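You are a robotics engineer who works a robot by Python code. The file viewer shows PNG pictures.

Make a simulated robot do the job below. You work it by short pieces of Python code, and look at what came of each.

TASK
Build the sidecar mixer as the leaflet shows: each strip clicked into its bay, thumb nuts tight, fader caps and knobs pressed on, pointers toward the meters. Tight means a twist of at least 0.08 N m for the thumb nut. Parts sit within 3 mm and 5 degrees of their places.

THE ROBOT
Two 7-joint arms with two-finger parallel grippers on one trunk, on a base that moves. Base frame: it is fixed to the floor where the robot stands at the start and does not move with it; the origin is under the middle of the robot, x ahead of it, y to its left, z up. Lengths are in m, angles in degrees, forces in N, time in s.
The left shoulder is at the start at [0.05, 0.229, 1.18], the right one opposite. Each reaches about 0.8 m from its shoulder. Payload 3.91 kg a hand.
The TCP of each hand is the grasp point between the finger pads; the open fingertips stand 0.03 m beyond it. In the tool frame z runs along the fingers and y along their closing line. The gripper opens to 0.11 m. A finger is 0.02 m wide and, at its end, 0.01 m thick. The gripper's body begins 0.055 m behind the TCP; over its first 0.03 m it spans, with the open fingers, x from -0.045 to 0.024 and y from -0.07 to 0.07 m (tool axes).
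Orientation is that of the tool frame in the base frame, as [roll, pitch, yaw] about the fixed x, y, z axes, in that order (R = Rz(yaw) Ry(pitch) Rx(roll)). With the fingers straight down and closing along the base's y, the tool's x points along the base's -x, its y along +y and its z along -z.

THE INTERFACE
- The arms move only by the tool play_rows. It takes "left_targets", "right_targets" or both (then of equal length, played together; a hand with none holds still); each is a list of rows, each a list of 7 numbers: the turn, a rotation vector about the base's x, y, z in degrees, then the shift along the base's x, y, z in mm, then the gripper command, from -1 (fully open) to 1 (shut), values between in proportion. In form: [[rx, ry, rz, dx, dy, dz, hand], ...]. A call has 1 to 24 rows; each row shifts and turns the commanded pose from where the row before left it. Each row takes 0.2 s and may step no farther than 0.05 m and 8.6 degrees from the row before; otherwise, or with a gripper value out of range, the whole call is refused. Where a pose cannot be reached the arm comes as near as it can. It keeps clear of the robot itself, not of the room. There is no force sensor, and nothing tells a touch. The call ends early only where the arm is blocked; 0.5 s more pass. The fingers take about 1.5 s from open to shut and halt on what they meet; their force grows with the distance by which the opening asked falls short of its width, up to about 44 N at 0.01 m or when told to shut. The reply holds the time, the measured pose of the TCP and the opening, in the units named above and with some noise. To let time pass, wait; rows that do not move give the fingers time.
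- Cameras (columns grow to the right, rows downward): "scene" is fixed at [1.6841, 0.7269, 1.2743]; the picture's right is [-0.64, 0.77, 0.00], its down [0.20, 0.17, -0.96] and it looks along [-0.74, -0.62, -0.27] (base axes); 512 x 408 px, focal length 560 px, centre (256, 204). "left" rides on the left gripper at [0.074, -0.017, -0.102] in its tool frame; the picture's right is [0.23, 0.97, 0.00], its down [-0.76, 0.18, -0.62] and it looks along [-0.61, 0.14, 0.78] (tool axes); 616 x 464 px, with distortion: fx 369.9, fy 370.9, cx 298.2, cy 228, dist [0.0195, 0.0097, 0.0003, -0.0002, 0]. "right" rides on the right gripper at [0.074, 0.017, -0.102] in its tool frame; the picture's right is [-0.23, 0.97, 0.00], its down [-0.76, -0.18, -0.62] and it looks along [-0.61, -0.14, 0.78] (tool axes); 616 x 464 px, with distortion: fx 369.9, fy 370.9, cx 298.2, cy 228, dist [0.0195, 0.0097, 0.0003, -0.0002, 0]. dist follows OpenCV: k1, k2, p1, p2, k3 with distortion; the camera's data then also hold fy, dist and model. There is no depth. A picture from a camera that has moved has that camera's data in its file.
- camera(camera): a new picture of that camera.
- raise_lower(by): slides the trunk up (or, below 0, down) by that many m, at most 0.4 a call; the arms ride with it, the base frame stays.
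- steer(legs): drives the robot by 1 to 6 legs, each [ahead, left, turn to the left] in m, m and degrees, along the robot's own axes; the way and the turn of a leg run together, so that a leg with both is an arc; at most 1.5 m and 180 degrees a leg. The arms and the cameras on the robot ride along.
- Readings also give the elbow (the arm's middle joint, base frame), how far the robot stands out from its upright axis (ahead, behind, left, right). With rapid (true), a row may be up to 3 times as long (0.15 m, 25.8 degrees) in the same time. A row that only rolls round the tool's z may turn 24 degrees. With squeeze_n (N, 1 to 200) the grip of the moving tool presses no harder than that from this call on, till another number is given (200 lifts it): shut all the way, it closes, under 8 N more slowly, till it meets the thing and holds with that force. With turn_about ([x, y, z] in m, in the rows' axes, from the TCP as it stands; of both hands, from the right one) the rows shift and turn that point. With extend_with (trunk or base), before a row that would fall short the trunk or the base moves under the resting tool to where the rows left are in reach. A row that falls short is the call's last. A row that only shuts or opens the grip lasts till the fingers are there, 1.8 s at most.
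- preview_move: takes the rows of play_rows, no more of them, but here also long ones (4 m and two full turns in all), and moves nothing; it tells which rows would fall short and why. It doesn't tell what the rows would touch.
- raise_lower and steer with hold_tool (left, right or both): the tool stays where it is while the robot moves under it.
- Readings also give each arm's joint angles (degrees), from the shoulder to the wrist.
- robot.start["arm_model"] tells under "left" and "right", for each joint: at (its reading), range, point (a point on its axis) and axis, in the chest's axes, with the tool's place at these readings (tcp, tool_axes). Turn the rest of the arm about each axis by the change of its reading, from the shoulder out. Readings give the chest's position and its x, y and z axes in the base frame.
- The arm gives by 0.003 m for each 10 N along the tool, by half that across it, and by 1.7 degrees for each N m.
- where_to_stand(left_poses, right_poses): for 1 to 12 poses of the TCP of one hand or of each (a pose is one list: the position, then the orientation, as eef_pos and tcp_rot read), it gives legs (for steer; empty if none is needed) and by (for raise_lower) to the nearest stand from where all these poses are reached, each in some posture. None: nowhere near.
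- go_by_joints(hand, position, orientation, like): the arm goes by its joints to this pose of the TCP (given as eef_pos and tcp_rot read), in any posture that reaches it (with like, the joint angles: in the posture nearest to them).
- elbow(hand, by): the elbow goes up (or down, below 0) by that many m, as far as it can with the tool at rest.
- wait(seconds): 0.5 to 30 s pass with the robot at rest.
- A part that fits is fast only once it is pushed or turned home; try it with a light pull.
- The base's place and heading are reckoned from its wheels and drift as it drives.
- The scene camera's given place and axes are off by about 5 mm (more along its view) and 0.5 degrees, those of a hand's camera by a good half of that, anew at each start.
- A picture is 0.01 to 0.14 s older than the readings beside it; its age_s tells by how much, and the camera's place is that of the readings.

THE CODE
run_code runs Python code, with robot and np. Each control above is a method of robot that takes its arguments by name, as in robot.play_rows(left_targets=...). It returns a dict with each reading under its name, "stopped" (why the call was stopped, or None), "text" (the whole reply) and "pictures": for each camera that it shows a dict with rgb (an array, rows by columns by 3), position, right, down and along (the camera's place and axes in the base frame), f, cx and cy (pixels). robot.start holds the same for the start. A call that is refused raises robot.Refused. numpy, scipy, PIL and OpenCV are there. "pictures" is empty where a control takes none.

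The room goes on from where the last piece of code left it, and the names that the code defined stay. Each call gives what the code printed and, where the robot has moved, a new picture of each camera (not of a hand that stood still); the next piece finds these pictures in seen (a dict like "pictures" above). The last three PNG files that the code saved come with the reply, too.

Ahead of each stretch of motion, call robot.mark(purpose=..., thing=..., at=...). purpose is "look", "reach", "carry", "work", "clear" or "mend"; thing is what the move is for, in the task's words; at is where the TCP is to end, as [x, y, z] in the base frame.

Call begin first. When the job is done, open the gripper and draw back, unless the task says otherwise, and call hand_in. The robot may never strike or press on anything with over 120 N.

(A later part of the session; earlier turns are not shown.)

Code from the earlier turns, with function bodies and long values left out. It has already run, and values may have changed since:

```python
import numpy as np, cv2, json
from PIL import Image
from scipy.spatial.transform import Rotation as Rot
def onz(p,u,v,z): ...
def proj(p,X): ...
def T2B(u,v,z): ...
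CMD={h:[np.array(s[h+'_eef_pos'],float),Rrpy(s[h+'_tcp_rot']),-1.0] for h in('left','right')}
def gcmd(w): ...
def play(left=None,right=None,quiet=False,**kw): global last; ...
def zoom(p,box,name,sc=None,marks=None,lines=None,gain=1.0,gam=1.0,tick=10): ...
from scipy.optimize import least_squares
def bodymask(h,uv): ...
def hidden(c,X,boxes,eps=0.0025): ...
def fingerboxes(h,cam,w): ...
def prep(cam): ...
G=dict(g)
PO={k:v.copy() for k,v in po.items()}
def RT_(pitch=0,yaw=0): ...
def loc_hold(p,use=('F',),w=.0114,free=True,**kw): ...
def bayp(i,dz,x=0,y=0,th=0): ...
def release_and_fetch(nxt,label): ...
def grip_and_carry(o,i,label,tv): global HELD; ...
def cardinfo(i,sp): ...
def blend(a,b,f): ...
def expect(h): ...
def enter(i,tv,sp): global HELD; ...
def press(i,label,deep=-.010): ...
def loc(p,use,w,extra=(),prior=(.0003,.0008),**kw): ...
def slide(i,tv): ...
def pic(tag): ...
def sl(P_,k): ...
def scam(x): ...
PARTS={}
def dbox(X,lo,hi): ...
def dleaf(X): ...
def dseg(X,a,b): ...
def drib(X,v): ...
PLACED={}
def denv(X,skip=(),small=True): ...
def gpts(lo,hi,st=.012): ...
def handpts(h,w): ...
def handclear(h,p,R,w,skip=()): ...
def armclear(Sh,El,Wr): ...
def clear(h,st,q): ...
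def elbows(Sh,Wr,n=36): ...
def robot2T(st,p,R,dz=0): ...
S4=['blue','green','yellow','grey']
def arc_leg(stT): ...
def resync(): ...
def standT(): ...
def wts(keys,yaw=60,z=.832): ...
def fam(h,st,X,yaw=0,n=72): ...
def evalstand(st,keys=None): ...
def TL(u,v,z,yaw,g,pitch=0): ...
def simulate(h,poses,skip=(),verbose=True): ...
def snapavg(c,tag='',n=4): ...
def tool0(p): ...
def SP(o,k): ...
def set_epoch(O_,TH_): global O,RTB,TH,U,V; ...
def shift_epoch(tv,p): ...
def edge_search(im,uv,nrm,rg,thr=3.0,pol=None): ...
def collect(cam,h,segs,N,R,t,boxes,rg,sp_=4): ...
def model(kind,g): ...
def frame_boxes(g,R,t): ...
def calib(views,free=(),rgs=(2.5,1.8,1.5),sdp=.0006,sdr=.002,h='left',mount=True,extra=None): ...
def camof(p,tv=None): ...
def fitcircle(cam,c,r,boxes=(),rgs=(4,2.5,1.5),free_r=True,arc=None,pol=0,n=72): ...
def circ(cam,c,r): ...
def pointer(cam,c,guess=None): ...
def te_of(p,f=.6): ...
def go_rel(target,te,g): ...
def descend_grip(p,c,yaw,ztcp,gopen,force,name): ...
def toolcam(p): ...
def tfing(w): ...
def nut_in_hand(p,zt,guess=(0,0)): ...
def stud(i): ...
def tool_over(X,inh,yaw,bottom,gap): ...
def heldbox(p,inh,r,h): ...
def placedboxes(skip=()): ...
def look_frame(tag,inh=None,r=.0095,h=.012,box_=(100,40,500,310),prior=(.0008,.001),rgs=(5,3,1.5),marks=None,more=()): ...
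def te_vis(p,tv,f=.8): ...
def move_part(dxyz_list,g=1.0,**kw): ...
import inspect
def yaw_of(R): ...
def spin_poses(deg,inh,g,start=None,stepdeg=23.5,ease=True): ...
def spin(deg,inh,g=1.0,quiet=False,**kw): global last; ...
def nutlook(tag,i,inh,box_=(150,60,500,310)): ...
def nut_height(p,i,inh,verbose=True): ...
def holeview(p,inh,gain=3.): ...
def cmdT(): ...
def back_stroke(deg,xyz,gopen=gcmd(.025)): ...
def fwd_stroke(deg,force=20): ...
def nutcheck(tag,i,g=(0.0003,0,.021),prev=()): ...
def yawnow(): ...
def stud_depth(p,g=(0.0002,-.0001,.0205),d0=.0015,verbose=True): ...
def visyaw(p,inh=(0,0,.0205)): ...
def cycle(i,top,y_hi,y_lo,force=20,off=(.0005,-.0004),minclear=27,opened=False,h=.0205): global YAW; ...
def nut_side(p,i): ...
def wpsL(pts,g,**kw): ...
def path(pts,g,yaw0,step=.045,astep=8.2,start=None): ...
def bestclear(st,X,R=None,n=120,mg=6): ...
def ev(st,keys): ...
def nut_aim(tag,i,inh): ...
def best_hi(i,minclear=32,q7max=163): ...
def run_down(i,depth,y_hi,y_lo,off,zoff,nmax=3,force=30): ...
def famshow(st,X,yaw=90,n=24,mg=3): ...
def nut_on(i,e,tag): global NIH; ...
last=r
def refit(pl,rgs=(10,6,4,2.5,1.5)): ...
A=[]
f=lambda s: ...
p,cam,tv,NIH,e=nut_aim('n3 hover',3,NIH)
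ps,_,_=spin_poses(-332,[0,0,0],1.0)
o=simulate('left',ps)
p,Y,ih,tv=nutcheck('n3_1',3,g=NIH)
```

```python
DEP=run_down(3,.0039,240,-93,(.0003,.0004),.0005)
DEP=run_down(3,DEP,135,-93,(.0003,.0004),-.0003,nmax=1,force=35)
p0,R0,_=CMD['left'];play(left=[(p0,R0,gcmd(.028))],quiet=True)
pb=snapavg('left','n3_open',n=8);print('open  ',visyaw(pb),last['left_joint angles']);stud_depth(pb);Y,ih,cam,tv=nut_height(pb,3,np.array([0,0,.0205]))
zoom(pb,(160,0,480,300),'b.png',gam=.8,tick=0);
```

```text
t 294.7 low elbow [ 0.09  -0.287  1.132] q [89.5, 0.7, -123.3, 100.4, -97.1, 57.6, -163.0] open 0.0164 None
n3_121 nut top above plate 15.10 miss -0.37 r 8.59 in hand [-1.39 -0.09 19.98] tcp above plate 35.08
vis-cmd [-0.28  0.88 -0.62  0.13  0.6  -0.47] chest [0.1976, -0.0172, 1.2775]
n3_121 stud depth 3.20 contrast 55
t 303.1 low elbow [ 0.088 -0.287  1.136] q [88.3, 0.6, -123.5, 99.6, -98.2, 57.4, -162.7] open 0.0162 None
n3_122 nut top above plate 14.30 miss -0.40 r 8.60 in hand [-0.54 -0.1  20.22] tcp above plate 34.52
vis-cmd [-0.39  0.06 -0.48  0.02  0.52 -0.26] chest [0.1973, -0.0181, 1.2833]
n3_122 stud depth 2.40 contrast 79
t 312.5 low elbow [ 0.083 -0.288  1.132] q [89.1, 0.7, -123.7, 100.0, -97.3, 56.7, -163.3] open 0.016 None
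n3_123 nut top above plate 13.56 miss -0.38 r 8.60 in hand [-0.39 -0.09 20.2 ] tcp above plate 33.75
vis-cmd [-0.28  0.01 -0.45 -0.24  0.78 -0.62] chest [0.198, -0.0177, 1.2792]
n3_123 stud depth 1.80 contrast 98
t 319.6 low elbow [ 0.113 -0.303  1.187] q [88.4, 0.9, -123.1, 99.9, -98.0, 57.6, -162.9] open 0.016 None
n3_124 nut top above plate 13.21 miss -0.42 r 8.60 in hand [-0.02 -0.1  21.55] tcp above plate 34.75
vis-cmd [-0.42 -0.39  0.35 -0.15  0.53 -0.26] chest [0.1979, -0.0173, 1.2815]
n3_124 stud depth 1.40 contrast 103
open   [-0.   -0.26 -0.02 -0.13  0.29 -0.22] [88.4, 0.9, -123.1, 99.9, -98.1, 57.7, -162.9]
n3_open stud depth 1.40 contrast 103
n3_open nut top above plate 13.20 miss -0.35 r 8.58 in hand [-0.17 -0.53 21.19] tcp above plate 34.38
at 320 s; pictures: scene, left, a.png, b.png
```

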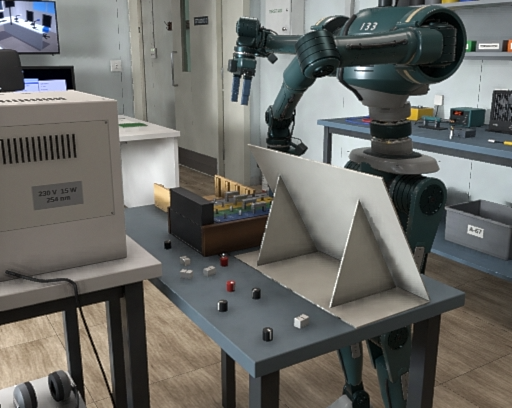

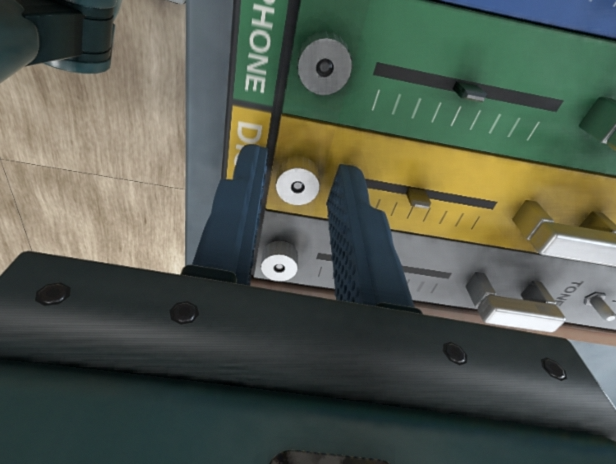

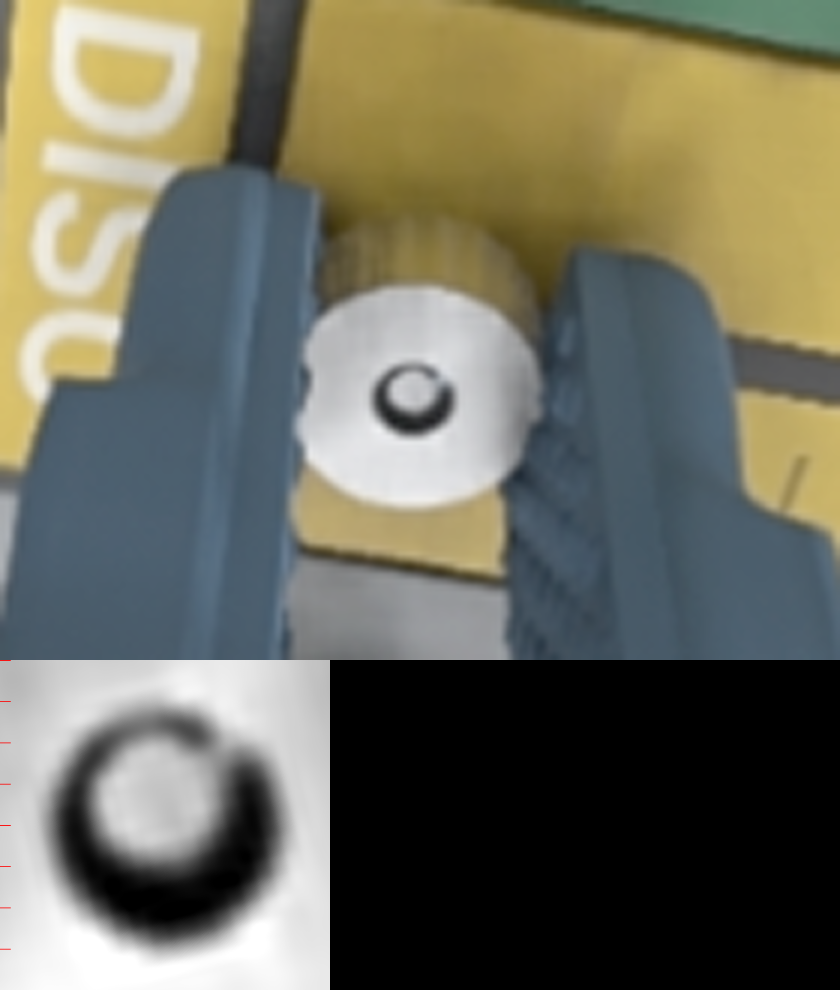

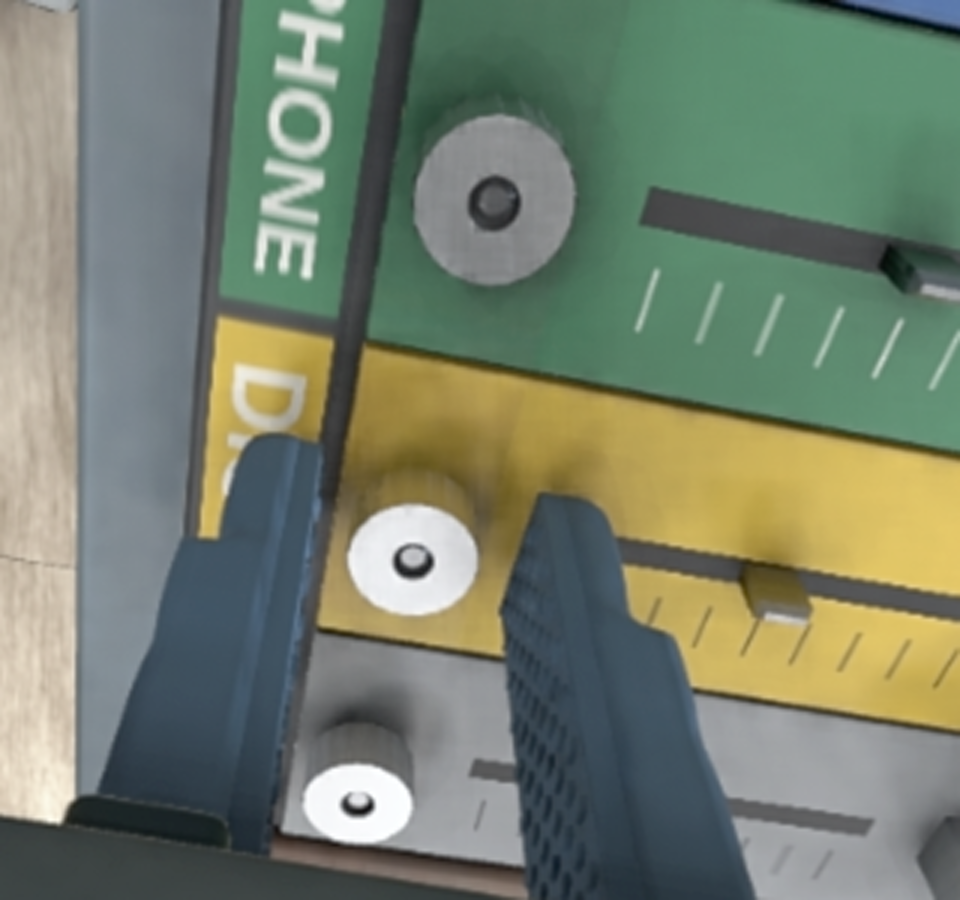

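```python
cycle(3,.0132,0,-93,force=35,off=(.0001,.0003),h=.0212,opened=True)
p,Y,ih,tv=nutcheck('n3_last',3);stud_depth(p,g=ih)
p0,R0,_=CMD['left'];play(left=[(p0,R0,gcmd(.03))],quiet=True)
pb=snapavg('left','n3_open2',n=8);print('open  ',visyaw(pb),last['left_joint angles']);stud_depth(pb);Y,ih,cam,tv=nut_height(pb,3,np.array([0,0,.0205]))
PLACED['nut3']=np.r_[stud(3)[:2],.8742+.0133]
refit([pic('A0'),pic('A0r'),pic('n3 hover'),pic('n3_121'),pic('n3_123'),pb],rgs=(4,2.5,1.5))
```

```text
t 324.2 low elbow [ 0.12  -0.327  1.239] q [87.9, 0.9, -123.0, 99.7, -98.6, 57.8, -162.5] open 0.0159 None
n3_last nut top above plate 13.23 miss -0.44 r 8.60 in hand [ 0.51 -0.1  22.05] tcp above plate 35.29
vis-cmd [-0.28 -0.78  1.09 -0.27  0.47 -0.02] chest [0.1969, -0.0182, 1.2837]
n3_last stud depth 1.60 contrast 96
open   [-0.96 -0.53  0.13 -0.23  0.27 -0.16] [87.8, 0.9, -123.0, 99.7, -98.7, 57.7, -162.7]
n3_open2 stud depth 1.30 contrast 104
n3_open2 nut top above plate 13.12 miss -0.38 r 8.58 in hand [ 0.28  0.57 21.21] tcp above plate 34.33
refit [ 1.167  -0.1463] -0.11135215942527822 n 1236 med 0.5676848961722619
at 325 s; pictures: scene, a.png
```

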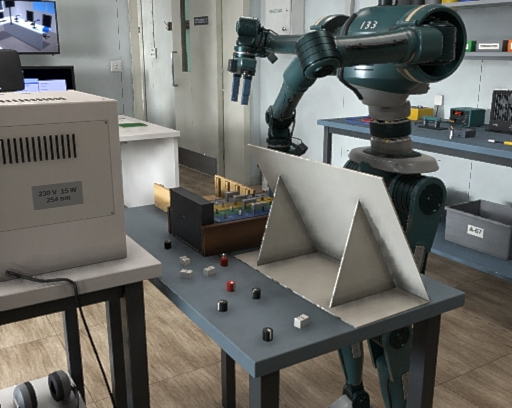

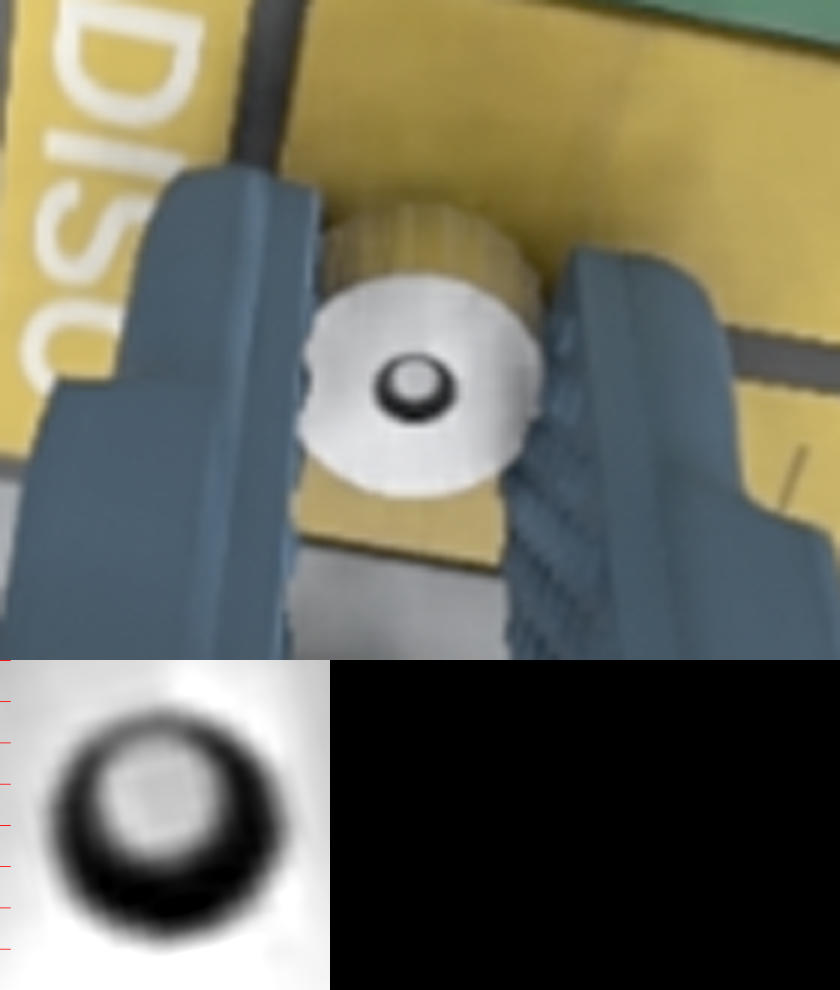

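```python
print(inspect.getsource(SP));print([SP(s,k) for s in S4[:1] for k in('gain','tone','lev')])
def crop_at(cam,X,half=22,sc=6,lines=(),gam=.8):
    uv=proj(cam,X)[0];x0,y0=int(uv[0]-half),int(uv[1]-half)
    if x0<0 or y0<0 or x0+2*half>616 or y0+2*half>464: return None
    return zoom(cam,(x0,y0,x0+2*half,y0+2*half),None,sc=sc,tick=0,lines=list(lines),gam=gam)
def sheet(A,name,n=5):
    A=[a for a in A if a is not None];z=np.zeros_like(A[0]);A+= [z]*(-len(A)%n)
    Image.fromarray(np.vstack([np.hstack(A[i:i+n]) for i in range(0,len(A),n)])).save(name)
CAMS={}
for t in ['cal1','cal2','C0','all strips','grey seated','yellow seated','n3_1']:
    q=pic(t)
    if t in('yellow seated',): continue
    cam,tv=loc(q,['F']+S4,q['w'],extra=q.get('occ',[]),prior=(.002,.003),rgs=(4,2.5,1.5),verbose=False);cam['cam']=q['cam'];prep(cam);CAMS[t]=cam
A=[];lab=[]
for t,cam in CAMS.items():
    for s in S4:
        for k in('gain','tone'):
            X=SP(s,k);uv=proj(cam,X)
            if not bodymask(cam['cam'],uv)[0] or hidden(cam['position'],X[None],fingerboxes(cam['cam'],cam,pic(t)['w']),eps=.0005)[0]: continue
            a=crop_at(cam,X-[0,0,.005],lines=[circ(cam,X,.002),circ(cam,X-[0,0,G['tz']],.0055)])
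            if a is not None: cv2.putText(a,t+' '+s+' '+k,(2,12),0,.4,(255,0,0),1);A.append(a)
print(len(A));sheet(A[:20],'a.png');
if len(A)>20: sheet(A[20:40],'b.png')
```

```text
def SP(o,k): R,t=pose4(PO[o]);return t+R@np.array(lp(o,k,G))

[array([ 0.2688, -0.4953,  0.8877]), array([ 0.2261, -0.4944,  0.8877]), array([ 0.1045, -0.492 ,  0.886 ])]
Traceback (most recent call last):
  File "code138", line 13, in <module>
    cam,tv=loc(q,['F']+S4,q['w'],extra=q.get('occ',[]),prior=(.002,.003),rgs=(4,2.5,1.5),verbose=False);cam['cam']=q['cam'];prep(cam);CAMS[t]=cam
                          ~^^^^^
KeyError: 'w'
at 325 s; pictures: none, as the robot has not moved
```

```python
CAMS={}
for t in ['cal1','cal2','C0','all strips','n3_1']:
    q=pic(t);q.setdefault('w',.11)
    if 'measT' not in q: print('no pose',t,q.keys());continue
    cam,tv=loc(q,['F']+S4,q['w'],extra=q.get('occ',[]),prior=(.002,.003),rgs=(4,2.5,1.5),verbose=False);cam['cam']=q['cam'];prep(cam);CAMS[t]=cam
A=[];lab=[]
for t,cam in CAMS.items():
    for s in S4:
        for k in('gain','tone'):
            X=SP(s,k);uv=proj(cam,X)
            if not bodymask(cam['cam'],uv)[0] or hidden(cam['position'],X[None],fingerboxes(cam['cam'],cam,pic(t)['w']),eps=.0005)[0]: continue
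            a=crop_at(cam,X-[0,0,.005],half=20,sc=7,lines=[circ(cam,X,.002),circ(cam,X-[0,0,G['tz']],.0065)])
            if a is not None: cv2.putText(a,t+' '+s+' '+k,(2,12),0,.4,(255,0,0),1);A.append(a)
print(len(A));sheet(A[:20],'a.png');
if len(A)>20: sheet(A[20:40],'b.png')
```

```text
24
at 325 s; pictures: a.png, b.png
```

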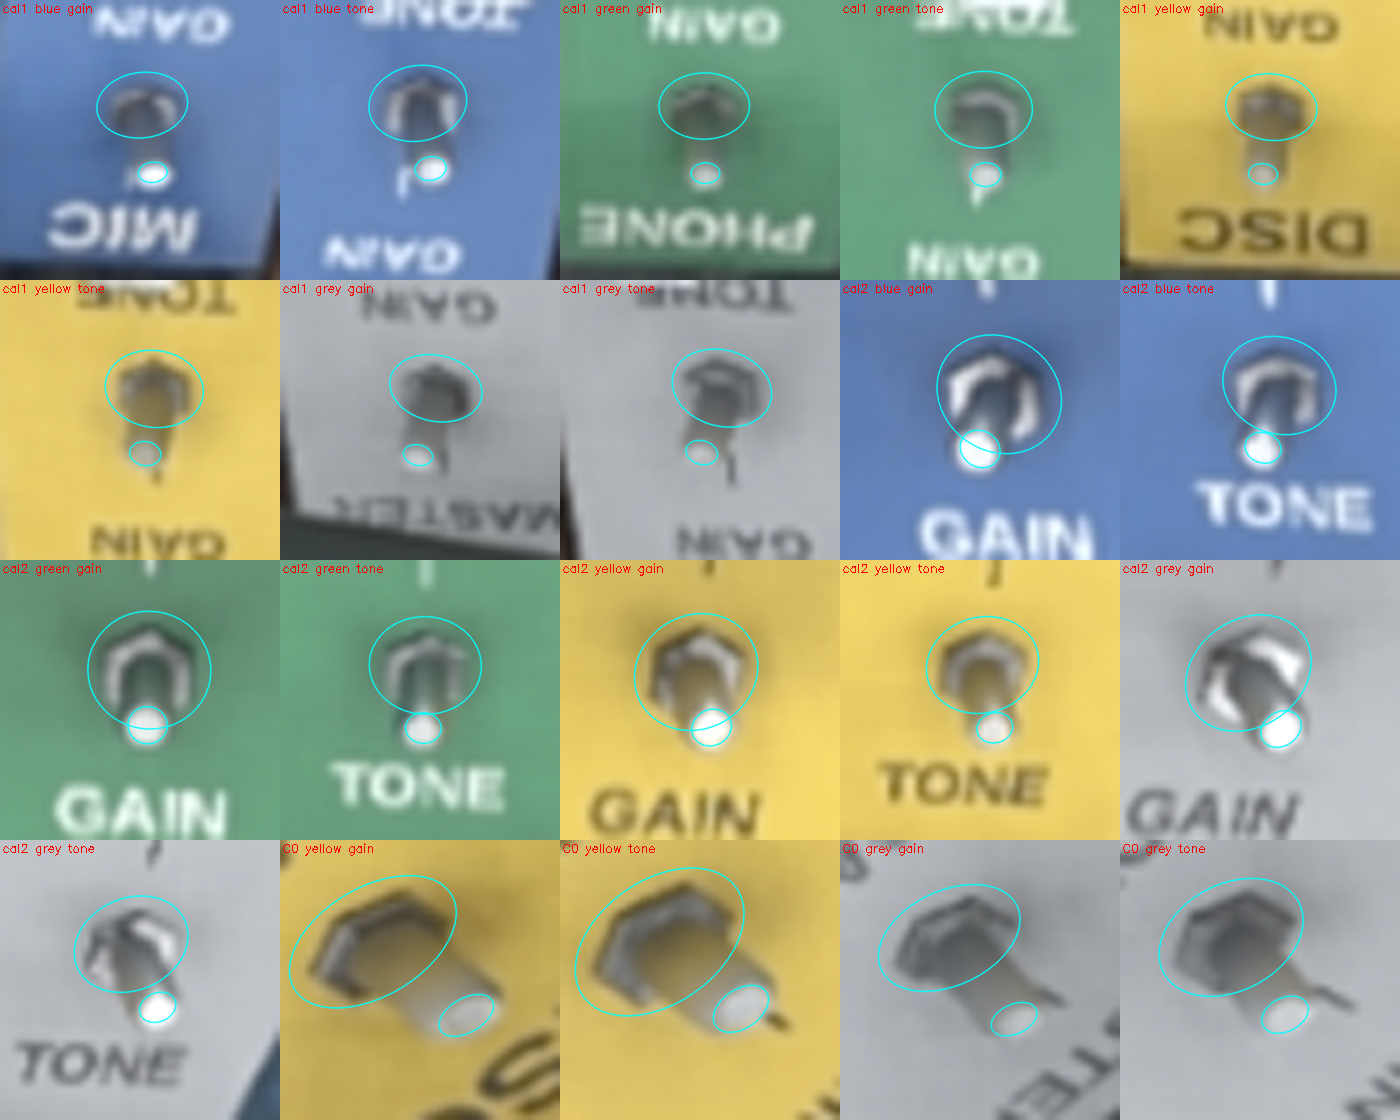

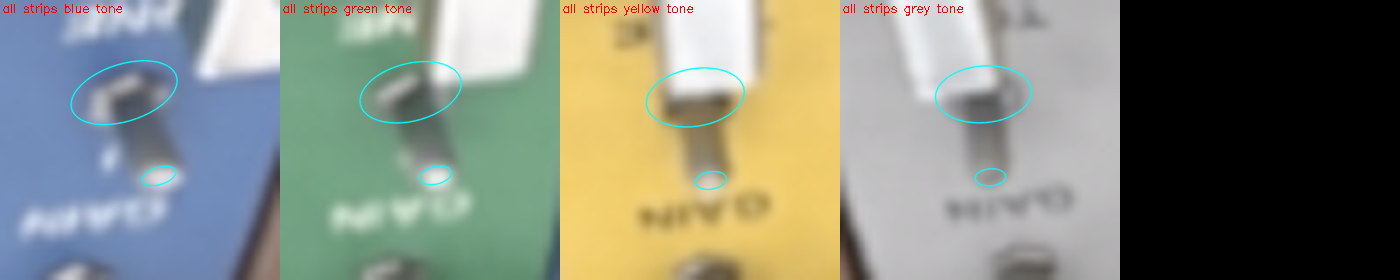

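```python
g=gcmd(.032);YAW=yaw_of(cmdT()[1]);S=stud(3);c=PARTS['red_d'];yw=45
f=lambda s:YAW+(yw-YAW)*s
ps=path([(S[0],S[1],.94,YAW),(.04,-.45,.955,f(.45)),(c[0],c[1]-.01,.92,f(.9)),(c[0],c[1],.872,yw)],g,YAW)
o=simulate('left',ps,skip=('nut3',))
assert min(x[3][0] for x in o)>10 and min(x[4][0] for x in o)>20
robot.mark(purpose='reach',thing='first red knob',at=list(T2B(c[0],c[1],.835)))
play(left=ps);YAW=yw
p=snapavg('left','red_d hover',n=6);cam=camof(p)
zoom(cam,(200,70,400,230),'a.png',lines=[circ(cam,c,.0075)],gam=.7,tick=10);
```

```text
sim: arm 148 fingers (25, 'red_d') body (71, 'leaflet') joint margin 9 ok True end [80, 58, -132, 127, -130, 56, -43] [ 0.023 -0.058  1.239]
left t 329.1 pos [0.5427 0.076  0.8724] T [ 0.0288 -0.302   0.8717] err mm [-0.  -1.4 -0.3] deg [-0.18 -0.09  0.13] open 0.0321 q [74.4, 60.1, -124.3, 127.7, -130.0, 60.0, -45.3] elbowT [ 0.012 -0.052  1.225] stop None
at 329 s; pictures: scene, left, a.png
```

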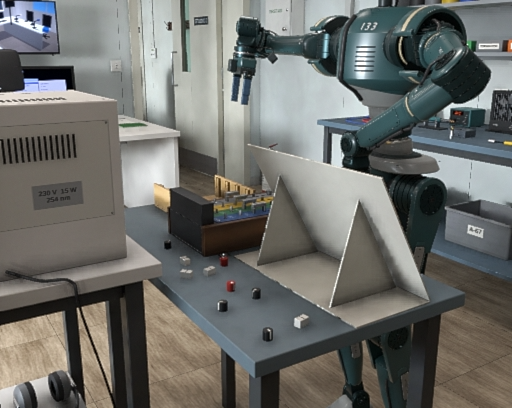

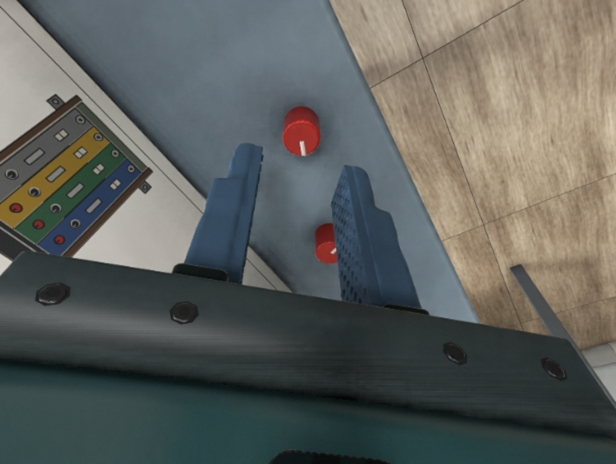

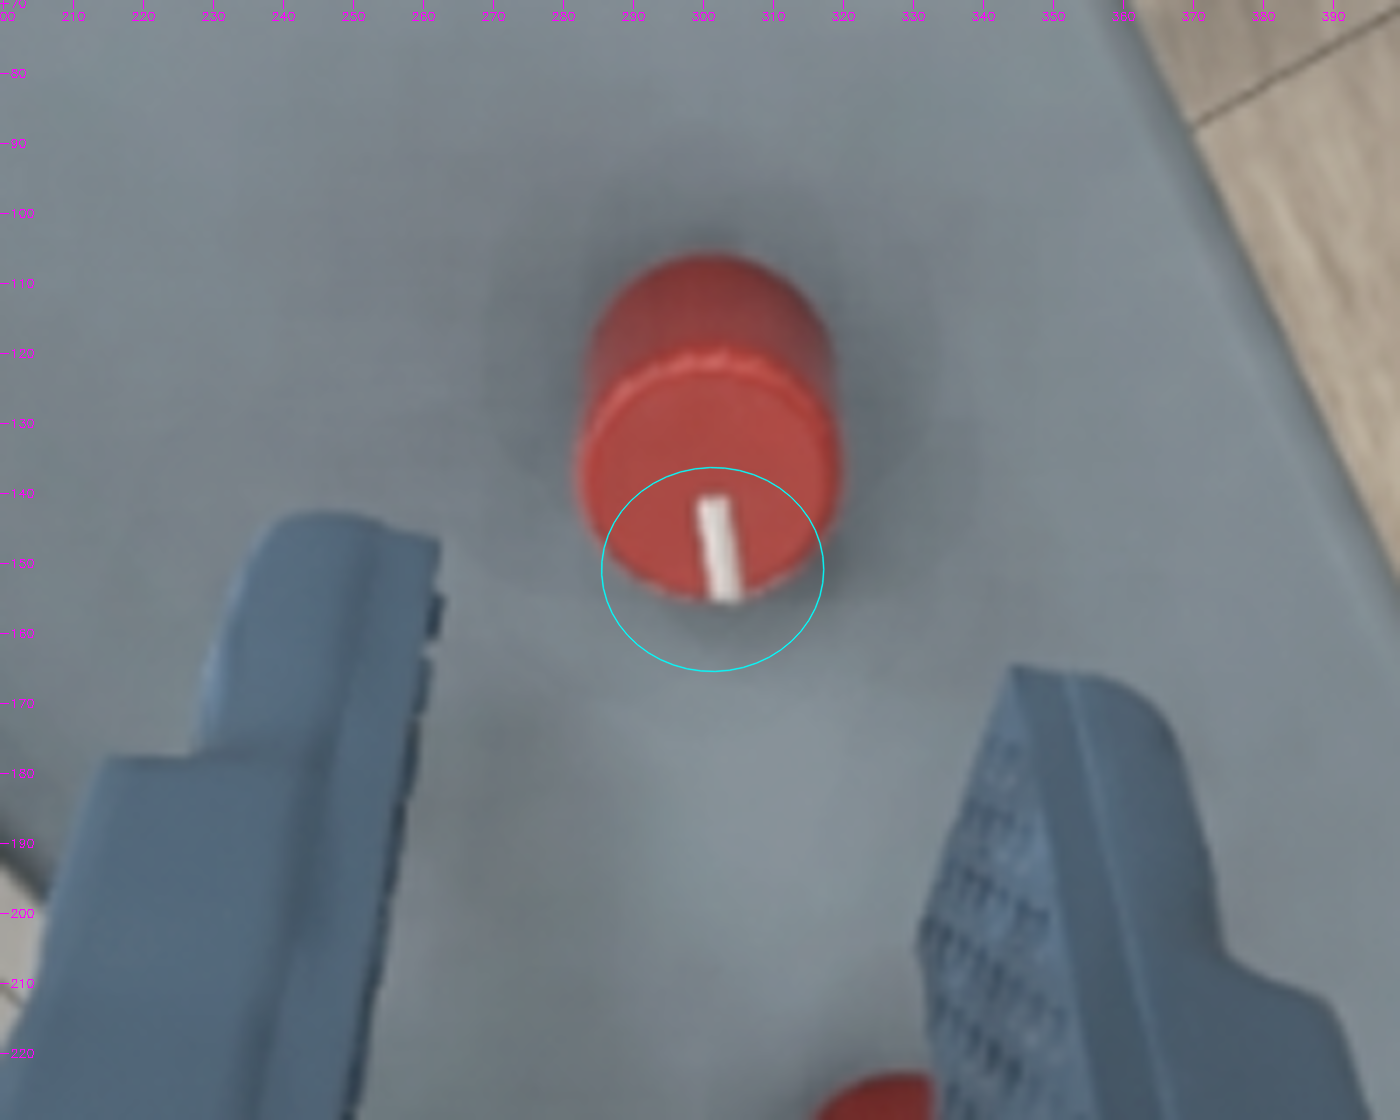

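```python
KN=dict(R=.0088,H=.0175,c=.001,pw=.001,p0=.0012,p1=.0082)
def knob_pts(x,K,cpos,sz):
    """x=(cx,cy,cz,ang,tx,ty); sz=+1 if the knob's up is +z of the frame. Edge points, tangents and kinds"""
    Rk=Rot.from_rotvec([x[4],x[5],0]).as_matrix();c=np.array(x[:3]);d=Rk.T@(cpos-c);a0=np.arctan2(d[1],d[0]);da=np.arccos(K['R']/np.hypot(d[0],d[1]))
    P_,T_,k=[],[],[]
    def arc(r,z,a,kk):
        P_.append(np.c_[r*np.cos(a),r*np.sin(a),np.full(len(a),z*sz)]);T_.append(np.c_[-np.sin(a),np.cos(a),0*a]);k.append(np.full(len(a),kk))
    arc(K['R'],-K['H'],a0+np.linspace(-da,da,27)[1:-1],0)
    arc(K['R'],-K['c'],a0+np.linspace(da,2*np.pi-da,31)[1:-1],1)
    for s in(-1,1):
        z=np.linspace(-K['H'],-K['c'],9)[1:-1];a=a0+s*da;P_.append(np.c_[0*z+K['R']*np.cos(a),0*z+K['R']*np.sin(a),z*sz]);T_.append(np.tile([0,0,s*sz*1.],(len(z),1)));k.append(np.full(len(z),2))
    e=np.array([np.cos(x[3]),np.sin(x[3]),0]);n=np.array([-e[1],e[0],0])
    for s in(-1,1):
        r=np.linspace(K['p0']+.0007,K['p1']-.0012,12);P_.append(r[:,None]*e+s*K['pw']*n);T_.append(np.tile(-s*e,(len(r),1)));k.append(np.full(len(r),3))
    P_.append(K['p0']*e+np.array([-.0003,0,.0003])[:,None]*n);T_.append(np.tile(-n,(3,1)));k.append(np.full(3,4))
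    return np.vstack(P_)@Rk.T+c,np.vstack(T_)@Rk.T,np.concatenate(k)
def knob_fit(cam,x0,sz=1,boxes=(),free=(0,1,3),shape=(),rgs=(3,2,1.3,1.0),prior=None,verbose=True):
    x=np.array(x0,float);K=dict(KN);free=list(free);cp=cam['position']
    white=prep(dict(rgb=np.repeat(cam['rgb'].min(2)[...,None],3,2)))
    def un(y):
        xx=x.copy();xx[free]=y[:len(free)];KK=dict(K);KK.update(zip(shape,y[len(free):]));return xx,KK
    y=np.r_[x[free],[K[s] for s in shape]]
    for rg in rgs:
        xx,KK=un(y);X,T_,k=knob_pts(xx,KK,cp,sz);uv=proj(cam,X);t=proj(cam,X+T_*1e-4)-uv;t/=np.linalg.norm(t,axis=1)[:,None];nr=np.c_[-t[:,1],t[:,0]]
        ok=(uv[:,0]>4)&(uv[:,0]<611)&(uv[:,1]>4)&bodymask(cam['cam'],uv)
        if len(boxes): ok&=~hidden(cp,X,boxes,eps=.0005)
        e=np.array([np.cos(xx[3]),np.sin(xx[3])]);dd=X[:,:2]-xx[:2];ok&=~((k<2)&(dd@e>0)&(np.abs(dd[:,0]*e[1]-dd[:,1]*e[0])<.002))
        I=[];Q=[]
        for m,sm in((k<3,cam['sm']),(k>=3,white)):
            i=np.where(ok&m)[0];off,ok2,mag=edge_search(sm,uv[i],nr[i],rg if m[0] else min(rg,2),pol=np.zeros(len(i)));I.append(i[ok2]);Q.append((uv[i]+off[:,None]*nr[i])[ok2])
        I=np.concatenate(I);Q=np.vstack(Q)
        def f(y):
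            xx,KK=un(y);r=((proj(cam,knob_pts(xx,KK,cp,sz)[0][I])-Q)*nr[I]).sum(1)/max(.25,rg/5)
            return np.r_[r,[(xx[j]-v)/s for j,(v,s) in (prior or {}).items()]]
        so=least_squares(f,y,loss='cauchy',x_scale=np.r_[[.001 if j<3 else .1 for j in free],[.001]*len(shape)]);y=so.x
    xx,KK=un(y);res=np.abs(so.fun[:len(I)])*.25
    if verbose: print('knob',(xx[:3]*1000).round(2),'ang %.1f'%np.degrees(xx[3]),'tilt',np.degrees(xx[4:]).round(1),{s:round(KK[s]*1000,2) for s in shape},'n',np.bincount(k[I],minlength=5),'med px %.2f'%np.median(res))
    return xx,KK,proj(cam,knob_pts(xx,KK,cp,sz)[0][I])
X=onz(cam,301,138.5,.8175)
x,K,uv=knob_fit(cam,[*X,np.radians(62),0,0],shape=('R','H','c','pw','p0'))
zoom(cam,(270,95,335,165),'a.png',marks=uv,gam=.7,tick=0);print(pointer(cam,x[:3]))
```

```text
knob [  25.39 -305.92  817.5 ] ang 66.6 tilt [0. 0.] {'R': np.float64(8.78), 'H': np.float64(18.69), 'c': np.float64(1.67), 'pw': np.float64(0.92), 'p0': np.float64(0.78)} n [25 25 11 24  3] med px 0.09
(np.float64(66.08439138268021), np.float64(67.05128091606096))
at 329 s; pictures: a.png
```

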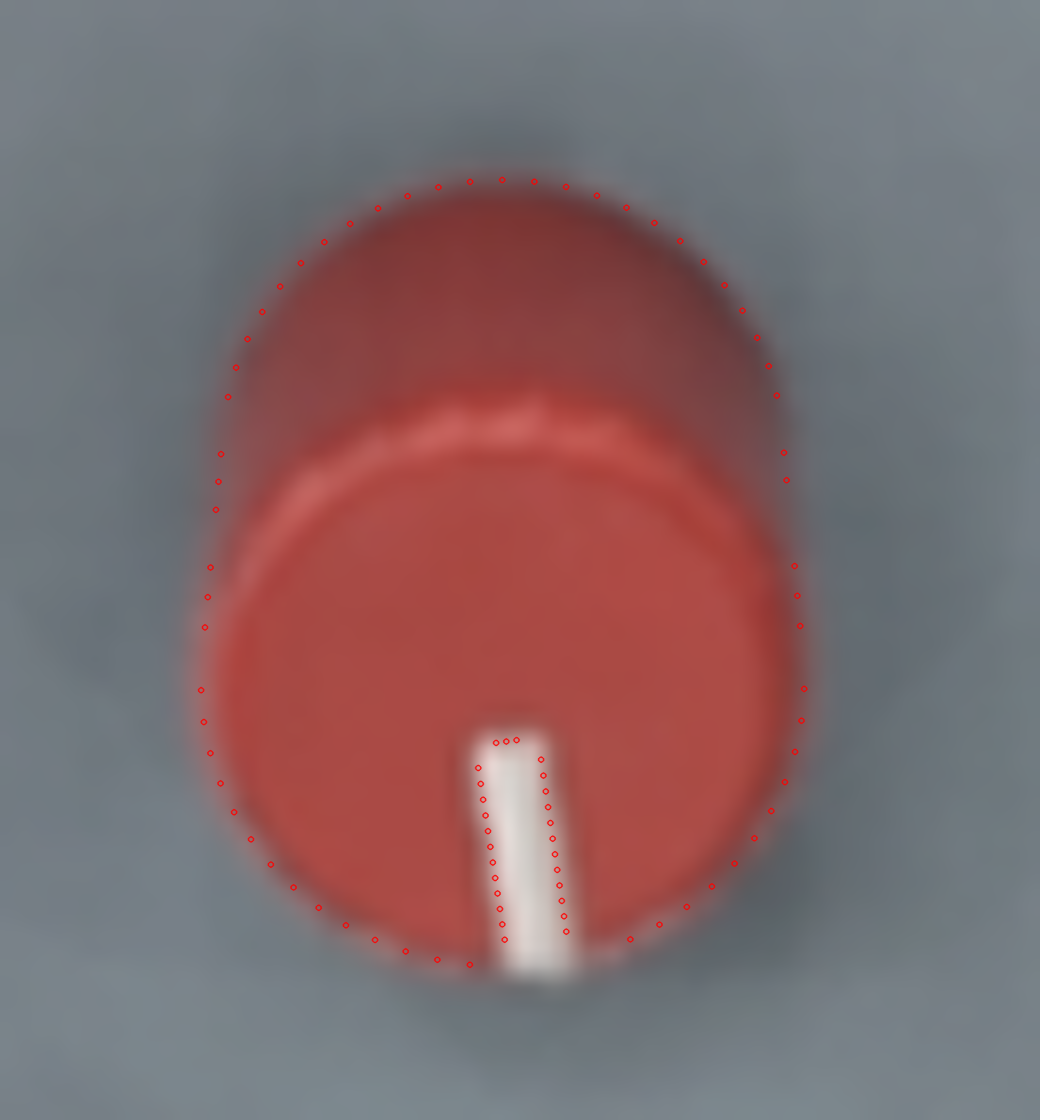

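```python
A=[]
KN.update(R=.00878,H=.018,c=.001,pw=.00092,p0=.001)
for t,k,a in [('nut_c hover','black_b',0),('nut_c gripped','black_b',0),('nut_c high','black_c',-3),('n1_3','red_d',66),('n1_3','red_c',-160),('n1_10o','red_d',66)]:
    q=pic(t);cm=camof(q);X=x[:3] if k=='red_d' else PARTS[k]
    if k=='red_c': X=onz(cm,559,293,.8175)
    try:
        xx,K,uv=knob_fit(cm,[*X,np.radians(a),0,0],rgs=(6,4),verbose=False)
        xx,K,uv=knob_fit(cm,xx,shape=('R','H','c','pw','p0'))
        u=proj(cm,xx[:3]-[0,0,.008])[0].astype(int);b=(max(u[0]-40,0),max(u[1]-40,0));A.append(zoom(cm,(b[0],b[1],b[0]+80,b[1]+80),None,sc=6,marks=uv,gam=.6,tick=0))
    except Exception as e: print(t,k,e)
sheet([a for a in A if a.shape[:2]==(480,480)],'a.png',3)
```

```text
knob [ 363.16 -209.1   817.5 ] ang 14.9 tilt [0. 0.] {'R': np.float64(8.92), 'H': np.float64(18.59), 'c': np.float64(1.81), 'pw': np.float64(0.91), 'p0': np.float64(0.79)} n [25 25 14 24  3] med px 0.06
knob [ 364.92 -208.04  817.5 ] ang 14.2 tilt [0. 0.] {'R': np.float64(8.99), 'H': np.float64(18.41), 'c': np.float64(1.53), 'pw': np.float64(0.9), 'p0': np.float64(0.97)} n [25 25 14 24  3] med px 0.05
knob [ 445.66 -195.39  817.5 ] ang -2.8 tilt [0. 0.] {'R': np.float64(8.85), 'H': np.float64(18.33), 'c': np.float64(0.99), 'pw': np.float64(0.88), 'p0': np.float64(0.93)} n [25 24 14 24  3] med px 0.04
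knob [  26.2  -306.09  817.5 ] ang 65.5 tilt [0. 0.] {'R': np.float64(8.8), 'H': np.float64(17.74), 'c': np.float64(0.64), 'pw': np.float64(0.98), 'p0': np.float64(1.59)} n [25 25 14 24  3] med px 0.06
knob [  48.08 -247.31  817.5 ] ang -221.5 tilt [0. 0.] {'R': np.float64(7.67), 'H': np.float64(16.77), 'c': np.float64(-1.49), 'pw': np.float64(-0.0), 'p0': np.float64(2.45)} n [10 13 12 22  3] med px 0.07
knob [  25.53 -306.45  817.5 ] ang 66.5 tilt [0. 0.] {'R': np.float64(8.69), 'H': np.float64(17.88), 'c': np.float64(0.72), 'pw': np.float64(1.02), 'p0': np.float64(1.38)} n [25 24 14 24  3] med px 0.04
at 329 s; pictures: a.png
```

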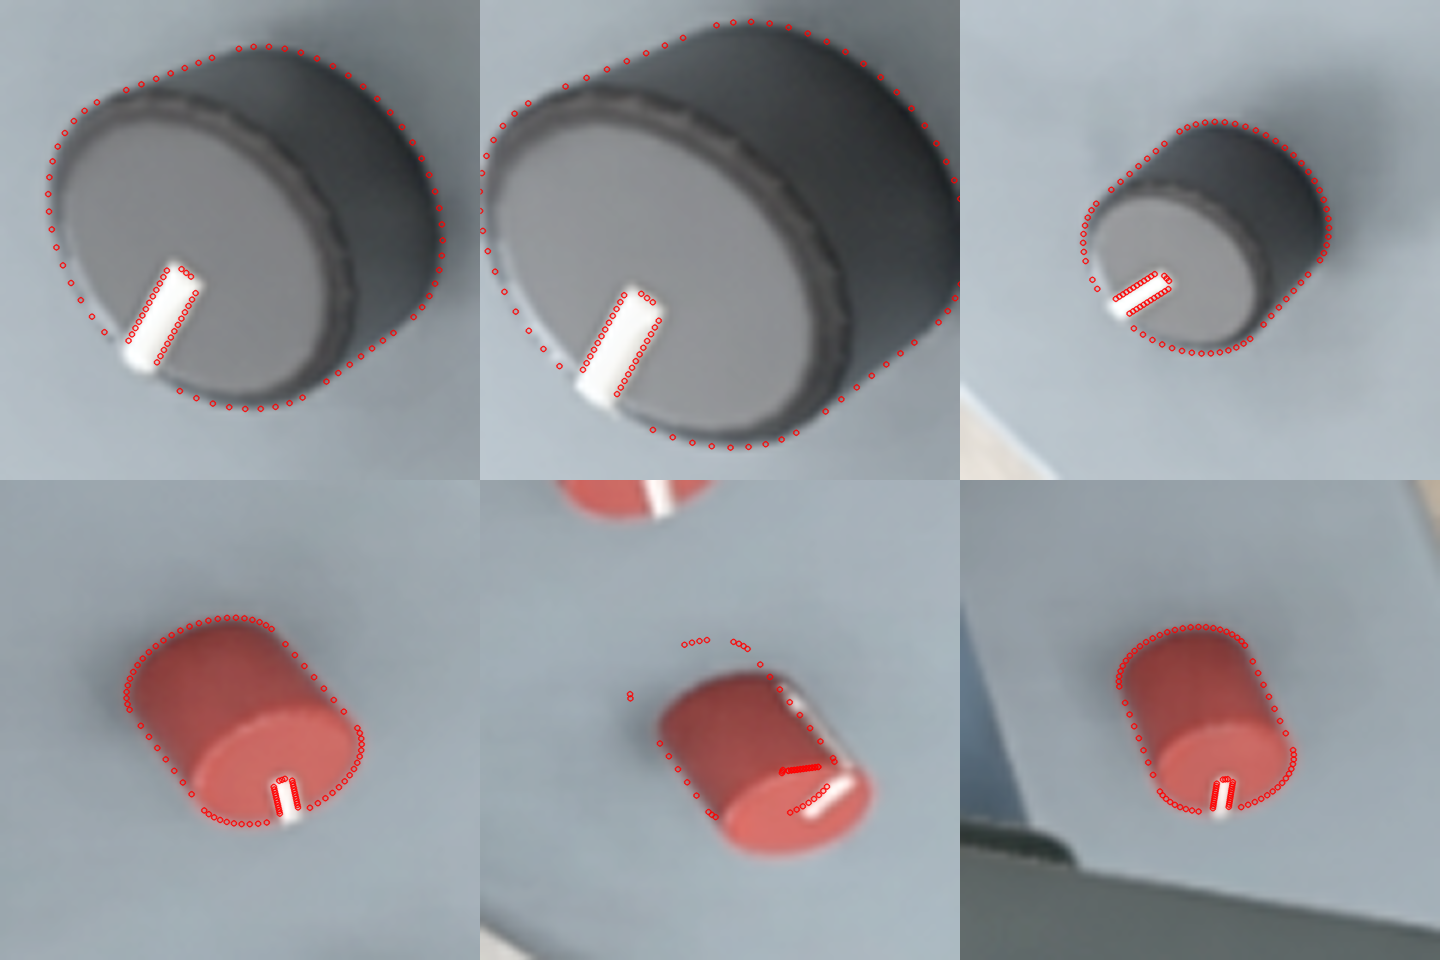

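```python
src=inspect.getsource(knob_pts).replace("P_.append(r[:,None]*e+s*K['pw']*n)","P_.append(r[:,None]*e+s*K['pw']*n+[0,0,sz*K['pz']])").replace("np.array([-.0003,0,.0003])[:,None]*n)","np.array([-.0003,0,.0003])[:,None]*n+[0,0,sz*K['pz']])")
exec(src);KN.update(R=.00882,H=.018,c=.001,pw=.00092,p0=.001,pz=.0003)
for t,k,a in [('nut_c hover','black_b',14),('nut_c gripped','black_b',14),('nut_c high','black_c',-3),('red_d hover','red_d',66)]:
    q=pic(t);cm=camof(q);X=x[:3] if k=='red_d' else PARTS[k]
    xx,K,uv=knob_fit(cm,[*X,np.radians(a),0,0],rgs=(6,4),verbose=False)
    xx,K,uv=knob_fit(cm,xx,shape=('pz','p0') if k!='red_d' else ('p0',))
```

```text
knob [ 362.8  -209.05  817.5 ] ang 35.1 tilt [0. 0.] {'pz': np.float64(2.46), 'p0': np.float64(-0.02)} n [25 25 14 10  3] med px 0.11
knob [ 364.57 -208.1   817.5 ] ang 14.1 tilt [0. 0.] {'pz': np.float64(0.1), 'p0': np.float64(1.26)} n [25 25 14 24  3] med px 0.12
knob [ 445.53 -195.4   817.5 ] ang -2.6 tilt [0. 0.] {'pz': np.float64(-0.03), 'p0': np.float64(1.07)} n [25 24 14 24  3] med px 0.08
knob [  25.24 -306.11  817.5 ] ang 66.1 tilt [0. 0.] {'p0': np.float64(0.88)} n [25 25 12 24  3] med px 0.12
at 329 s; pictures: none, as the robot has not moved
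```

```python
KN.update(pz=.0001,p0=.0011)
src=inspect.getsource(knob_fit).replace("prior=None,verbose=True):","prior=None,verbose=True,noptr=False):").replace("        I=[];Q=[]\n","        I=[];Q=[]\n        if noptr: ok&=k<3\n").replace("i=np.where(ok&m)[0];off","i=np.where(ok&m)[0]\n            if not len(i): continue\n            off")
exec(src)
def knob_find(cam,X,sz=1,boxes=(),rg0=(8,5,3),tilt=False,name='a.png',prior=None):
    x=np.r_[X,0,0,0]
    x,K,uv=knob_fit(cam,x,sz,boxes,free=(0,1),rgs=rg0,verbose=False,noptr=True,prior=prior)
    a1,a2=pointer(cam,x[:3]);x[3]=np.radians(a1)
    x,K,uv=knob_fit(cam,x,sz,boxes,free=(0,1,3),rgs=(2,1.3,1.0),prior=prior)
    print('   pointer centroid/slope %.1f %.1f'%pointer(cam,x[:3]))
    if tilt: knob_fit(cam,x,sz,boxes,free=(0,1,3,4,5),rgs=(1.3,1.0),prior=prior)
    u=proj(cam,x[:3]-[0,0,.008*sz])[0].astype(int)
    if name: zoom(cam,(max(u[0]-45,0),max(u[1]-45,0),u[0]+45,u[1]+45),name,sc=8,marks=uv,gam=.65,tick=0)
    return x
cam=camof(pic('red_d hover'));p=pic('red_d hover')
x=knob_find(cam,x[:3],name='b.png');PARTS['red_d']=x[:3];A_TAB=np.degrees(x[3])
descend_grip(p,x[:3],yw,.8345,g,40,'red_d')
def knob_in_hand(p,z,guess=(0,0),name='a.png',rg0=(8,5,3)):
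    tc=toolcam(p);return knob_find(tc,np.r_[guess,z],-1,tfing(p['w']),rg0=rg0,tilt=True,name=name)
p=snapavg('left','red_d gripped',n=6);tv=tool0(p);print(tv[0])
KH=knob_in_hand(p,tv[0][2]-.8177)
def ptr_T(R,kh): e=R@np.array([np.cos(kh[3]),np.sin(kh[3]),0]);return np.degrees(np.arctan2(e[1],e[0]))
print('pointer in T',ptr_T(tv[1],KH),'on table',A_TAB)
```

```text
knob [  25.23 -306.13  817.5 ] ang 66.0 tilt [0. 0.] {} n [25 25 12 24  3] med px 0.15
   pointer centroid/slope 65.2 66.9
sim: arm 133 fingers (44, 'leaflet') body (55, 'leaflet') joint margin 18 ok True end [69, 56, -125, 122, -134, 56, -43] [ 0.02  -0.063  1.203]
left t 330.9 pos [0.536  0.0741 0.8356] T [ 0.0231 -0.306   0.8349] err mm [-2.  -0.2  0.2] deg [-0.09 -0.04 -0.07] open 0.0163 q [68.5, 55.9, -124.4, 122.0, -134.5, 56.6, -42.6] elbowT [ 0.018 -0.062  1.2  ] stop None
[ 0.0231 -0.306   0.8349]
knob [-1.32 -0.21 17.24] ang 159.1 tilt [0. 0.] {} n [19 16  7 24  3] med px 0.13
   pointer centroid/slope 159.9 159.9
knob [-1.18 -0.27 17.24] ang 158.9 tilt [-0.5 -0.6] {} n [19 15  7 24  3] med px 0.12
pointer in T 65.87059028496614 on table 65.99809224905383
at 331 s; pictures: scene, left, b.png, a.png
```

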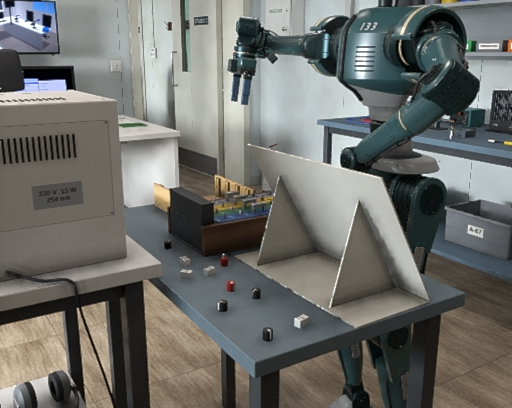

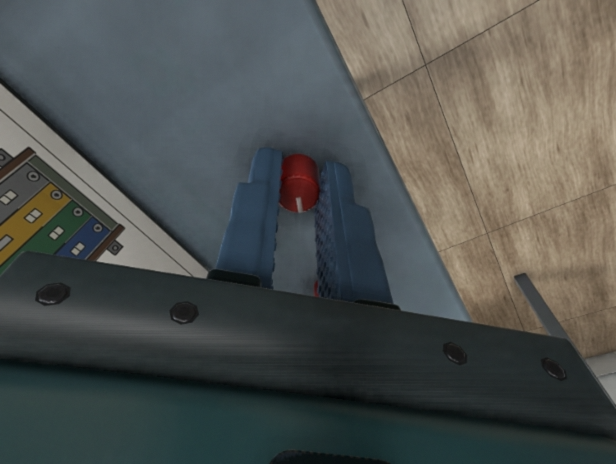

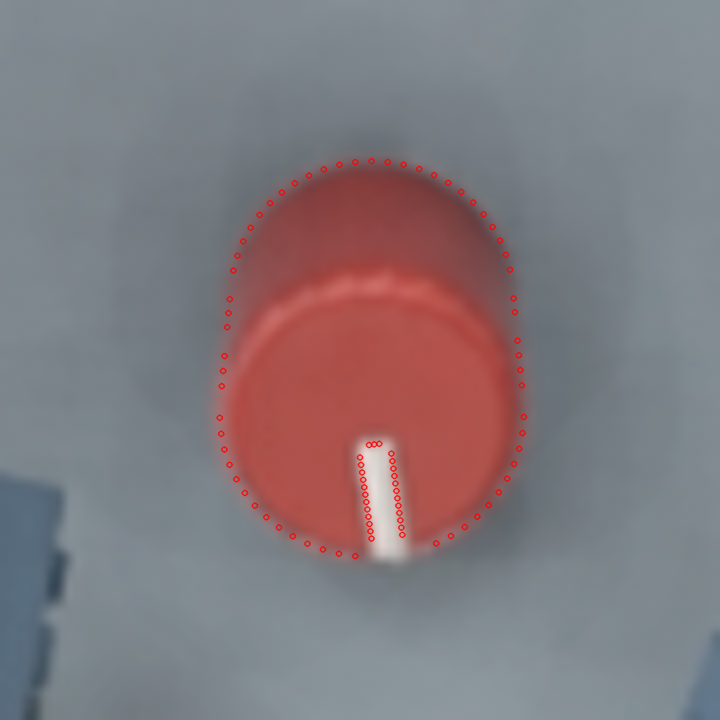

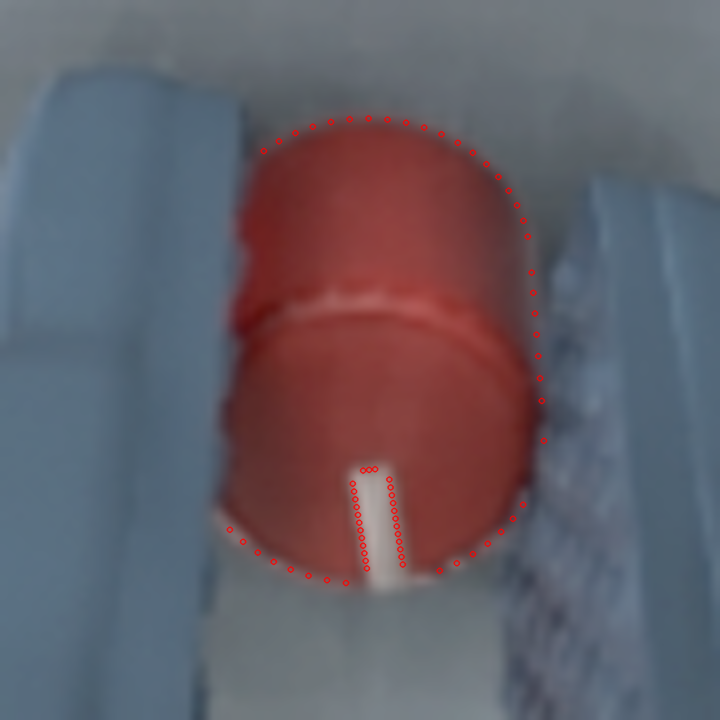

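```python
KH[:3]=[-.0011,-.00016,.0169];del PARTS['red_d']
SDIR=np.degrees(PO['F'][3])
def knob_yaw(kh,near):
    y=SDIR-ptr_T(RT_(0,0),kh);return y+360*np.round((near-y)/360)
def knob_aim(tag,X,kh,box_=(130,20,490,300),refit_=True):
    p,cam,tv=look_frame(tag,kh[:3],r=.01,h=.018,box_=box_,marks=[X])
    if refit_: kh=knob_in_hand(p,kh[2],kh[:2],name='b.png',rg0=(3,2))
    b=tv[0]+tv[1]@np.array([kh[0],kh[1],kh[2]+KN['H']]);e=b-X;da=(ptr_T(tv[1],kh)-SDIR+180)%360-180
    print('knob bottom - shaft top',(e*1000).round(2),'above plate %.2f'%((b[2]-.8742)*1000),'pointer off %.1f'%da,'tilt',np.degrees(np.arccos(-tv[1][2,2])).round(2));return p,cam,tv,kh,e,da
Y2=knob_yaw(KH,0);XT=SP('yellow','gain');print(Y2)
t,R=tool_over(XT,KH[:3],Y2,KH[2]+KN['H'],.005)
f=lambda s:yw+(Y2-yw)*s
c=cmdT()[0]
ps=path([(c[0],c[1],.87,yw),(.035,-.36,.95,f(.2)),(.07,-.52,.97,f(.6)),(t[0]-.03,t[1],.965,Y2),(t[0],t[1],t[2]+.015,Y2),(t[0],t[1],t[2],Y2)],1.0,yw)
o=simulate('left',ps)
assert min(x[2] for x in o)>20 and min(x[3][0] for x in o)>10 and min(x[4][0] for x in o)>20 and min(x[5] for x in o)>5
robot.mark(purpose='carry',thing='red knob onto the GAIN shaft of the DISC strip',at=list(T2B(*t)))
play(left=ps);YAW=Y2
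p,cam,tv,KH,e,da=knob_aim('g3 hover',XT,KH)
```

```text
-22.08419762022008
sim: arm 79 fingers (26, 'bridge') body (57, 'bridge') joint margin 10 ok True end [79, 0, -106, 51, -89, 71, -141] [ 0.111 -0.348  1.215]
left t 334.0 pos [ 0.6764 -0.2726  0.9278] T [ 0.2674 -0.5892  0.9271] err mm [ 0.6 -2.7 -0.4] deg [-0.08  0.07  0.11] open 0.0163 q [77.8, -1.4, -104.9, 48.9, -89.8, 71.0, -141.9] elbowT [ 0.112 -0.352  1.217] stop None
locate n 340 med px 0.19 corr [ 0.9   0.15 -0.64] [-0.12  0.03 -0.41] sd mm [0.16 0.1  0.08]
  vis-meas [ 0.76 -0.63 -0.65 -0.12  0.03 -0.41]
  vis-cmd [ 2.14 -2.99 -1.07 -0.22  0.07 -0.29]
knob [-1.4  -0.23 16.9 ] ang 157.5 tilt [0. 0.] {} n [19 16  6 24  3] med px 0.19
   pointer centroid/slope 158.6 159.3
knob [-1.29 -0.21 16.9 ] ang 158.1 tilt [ 0.  -0.6] {} n [19 16  6 24  3] med px 0.17
knob bottom - shaft top [ 2.35 -3.3   3.93] above plate 17.39 pointer off 1.3 tilt 0.23
at 334 s; pictures: scene, left, a.png, b.png
```

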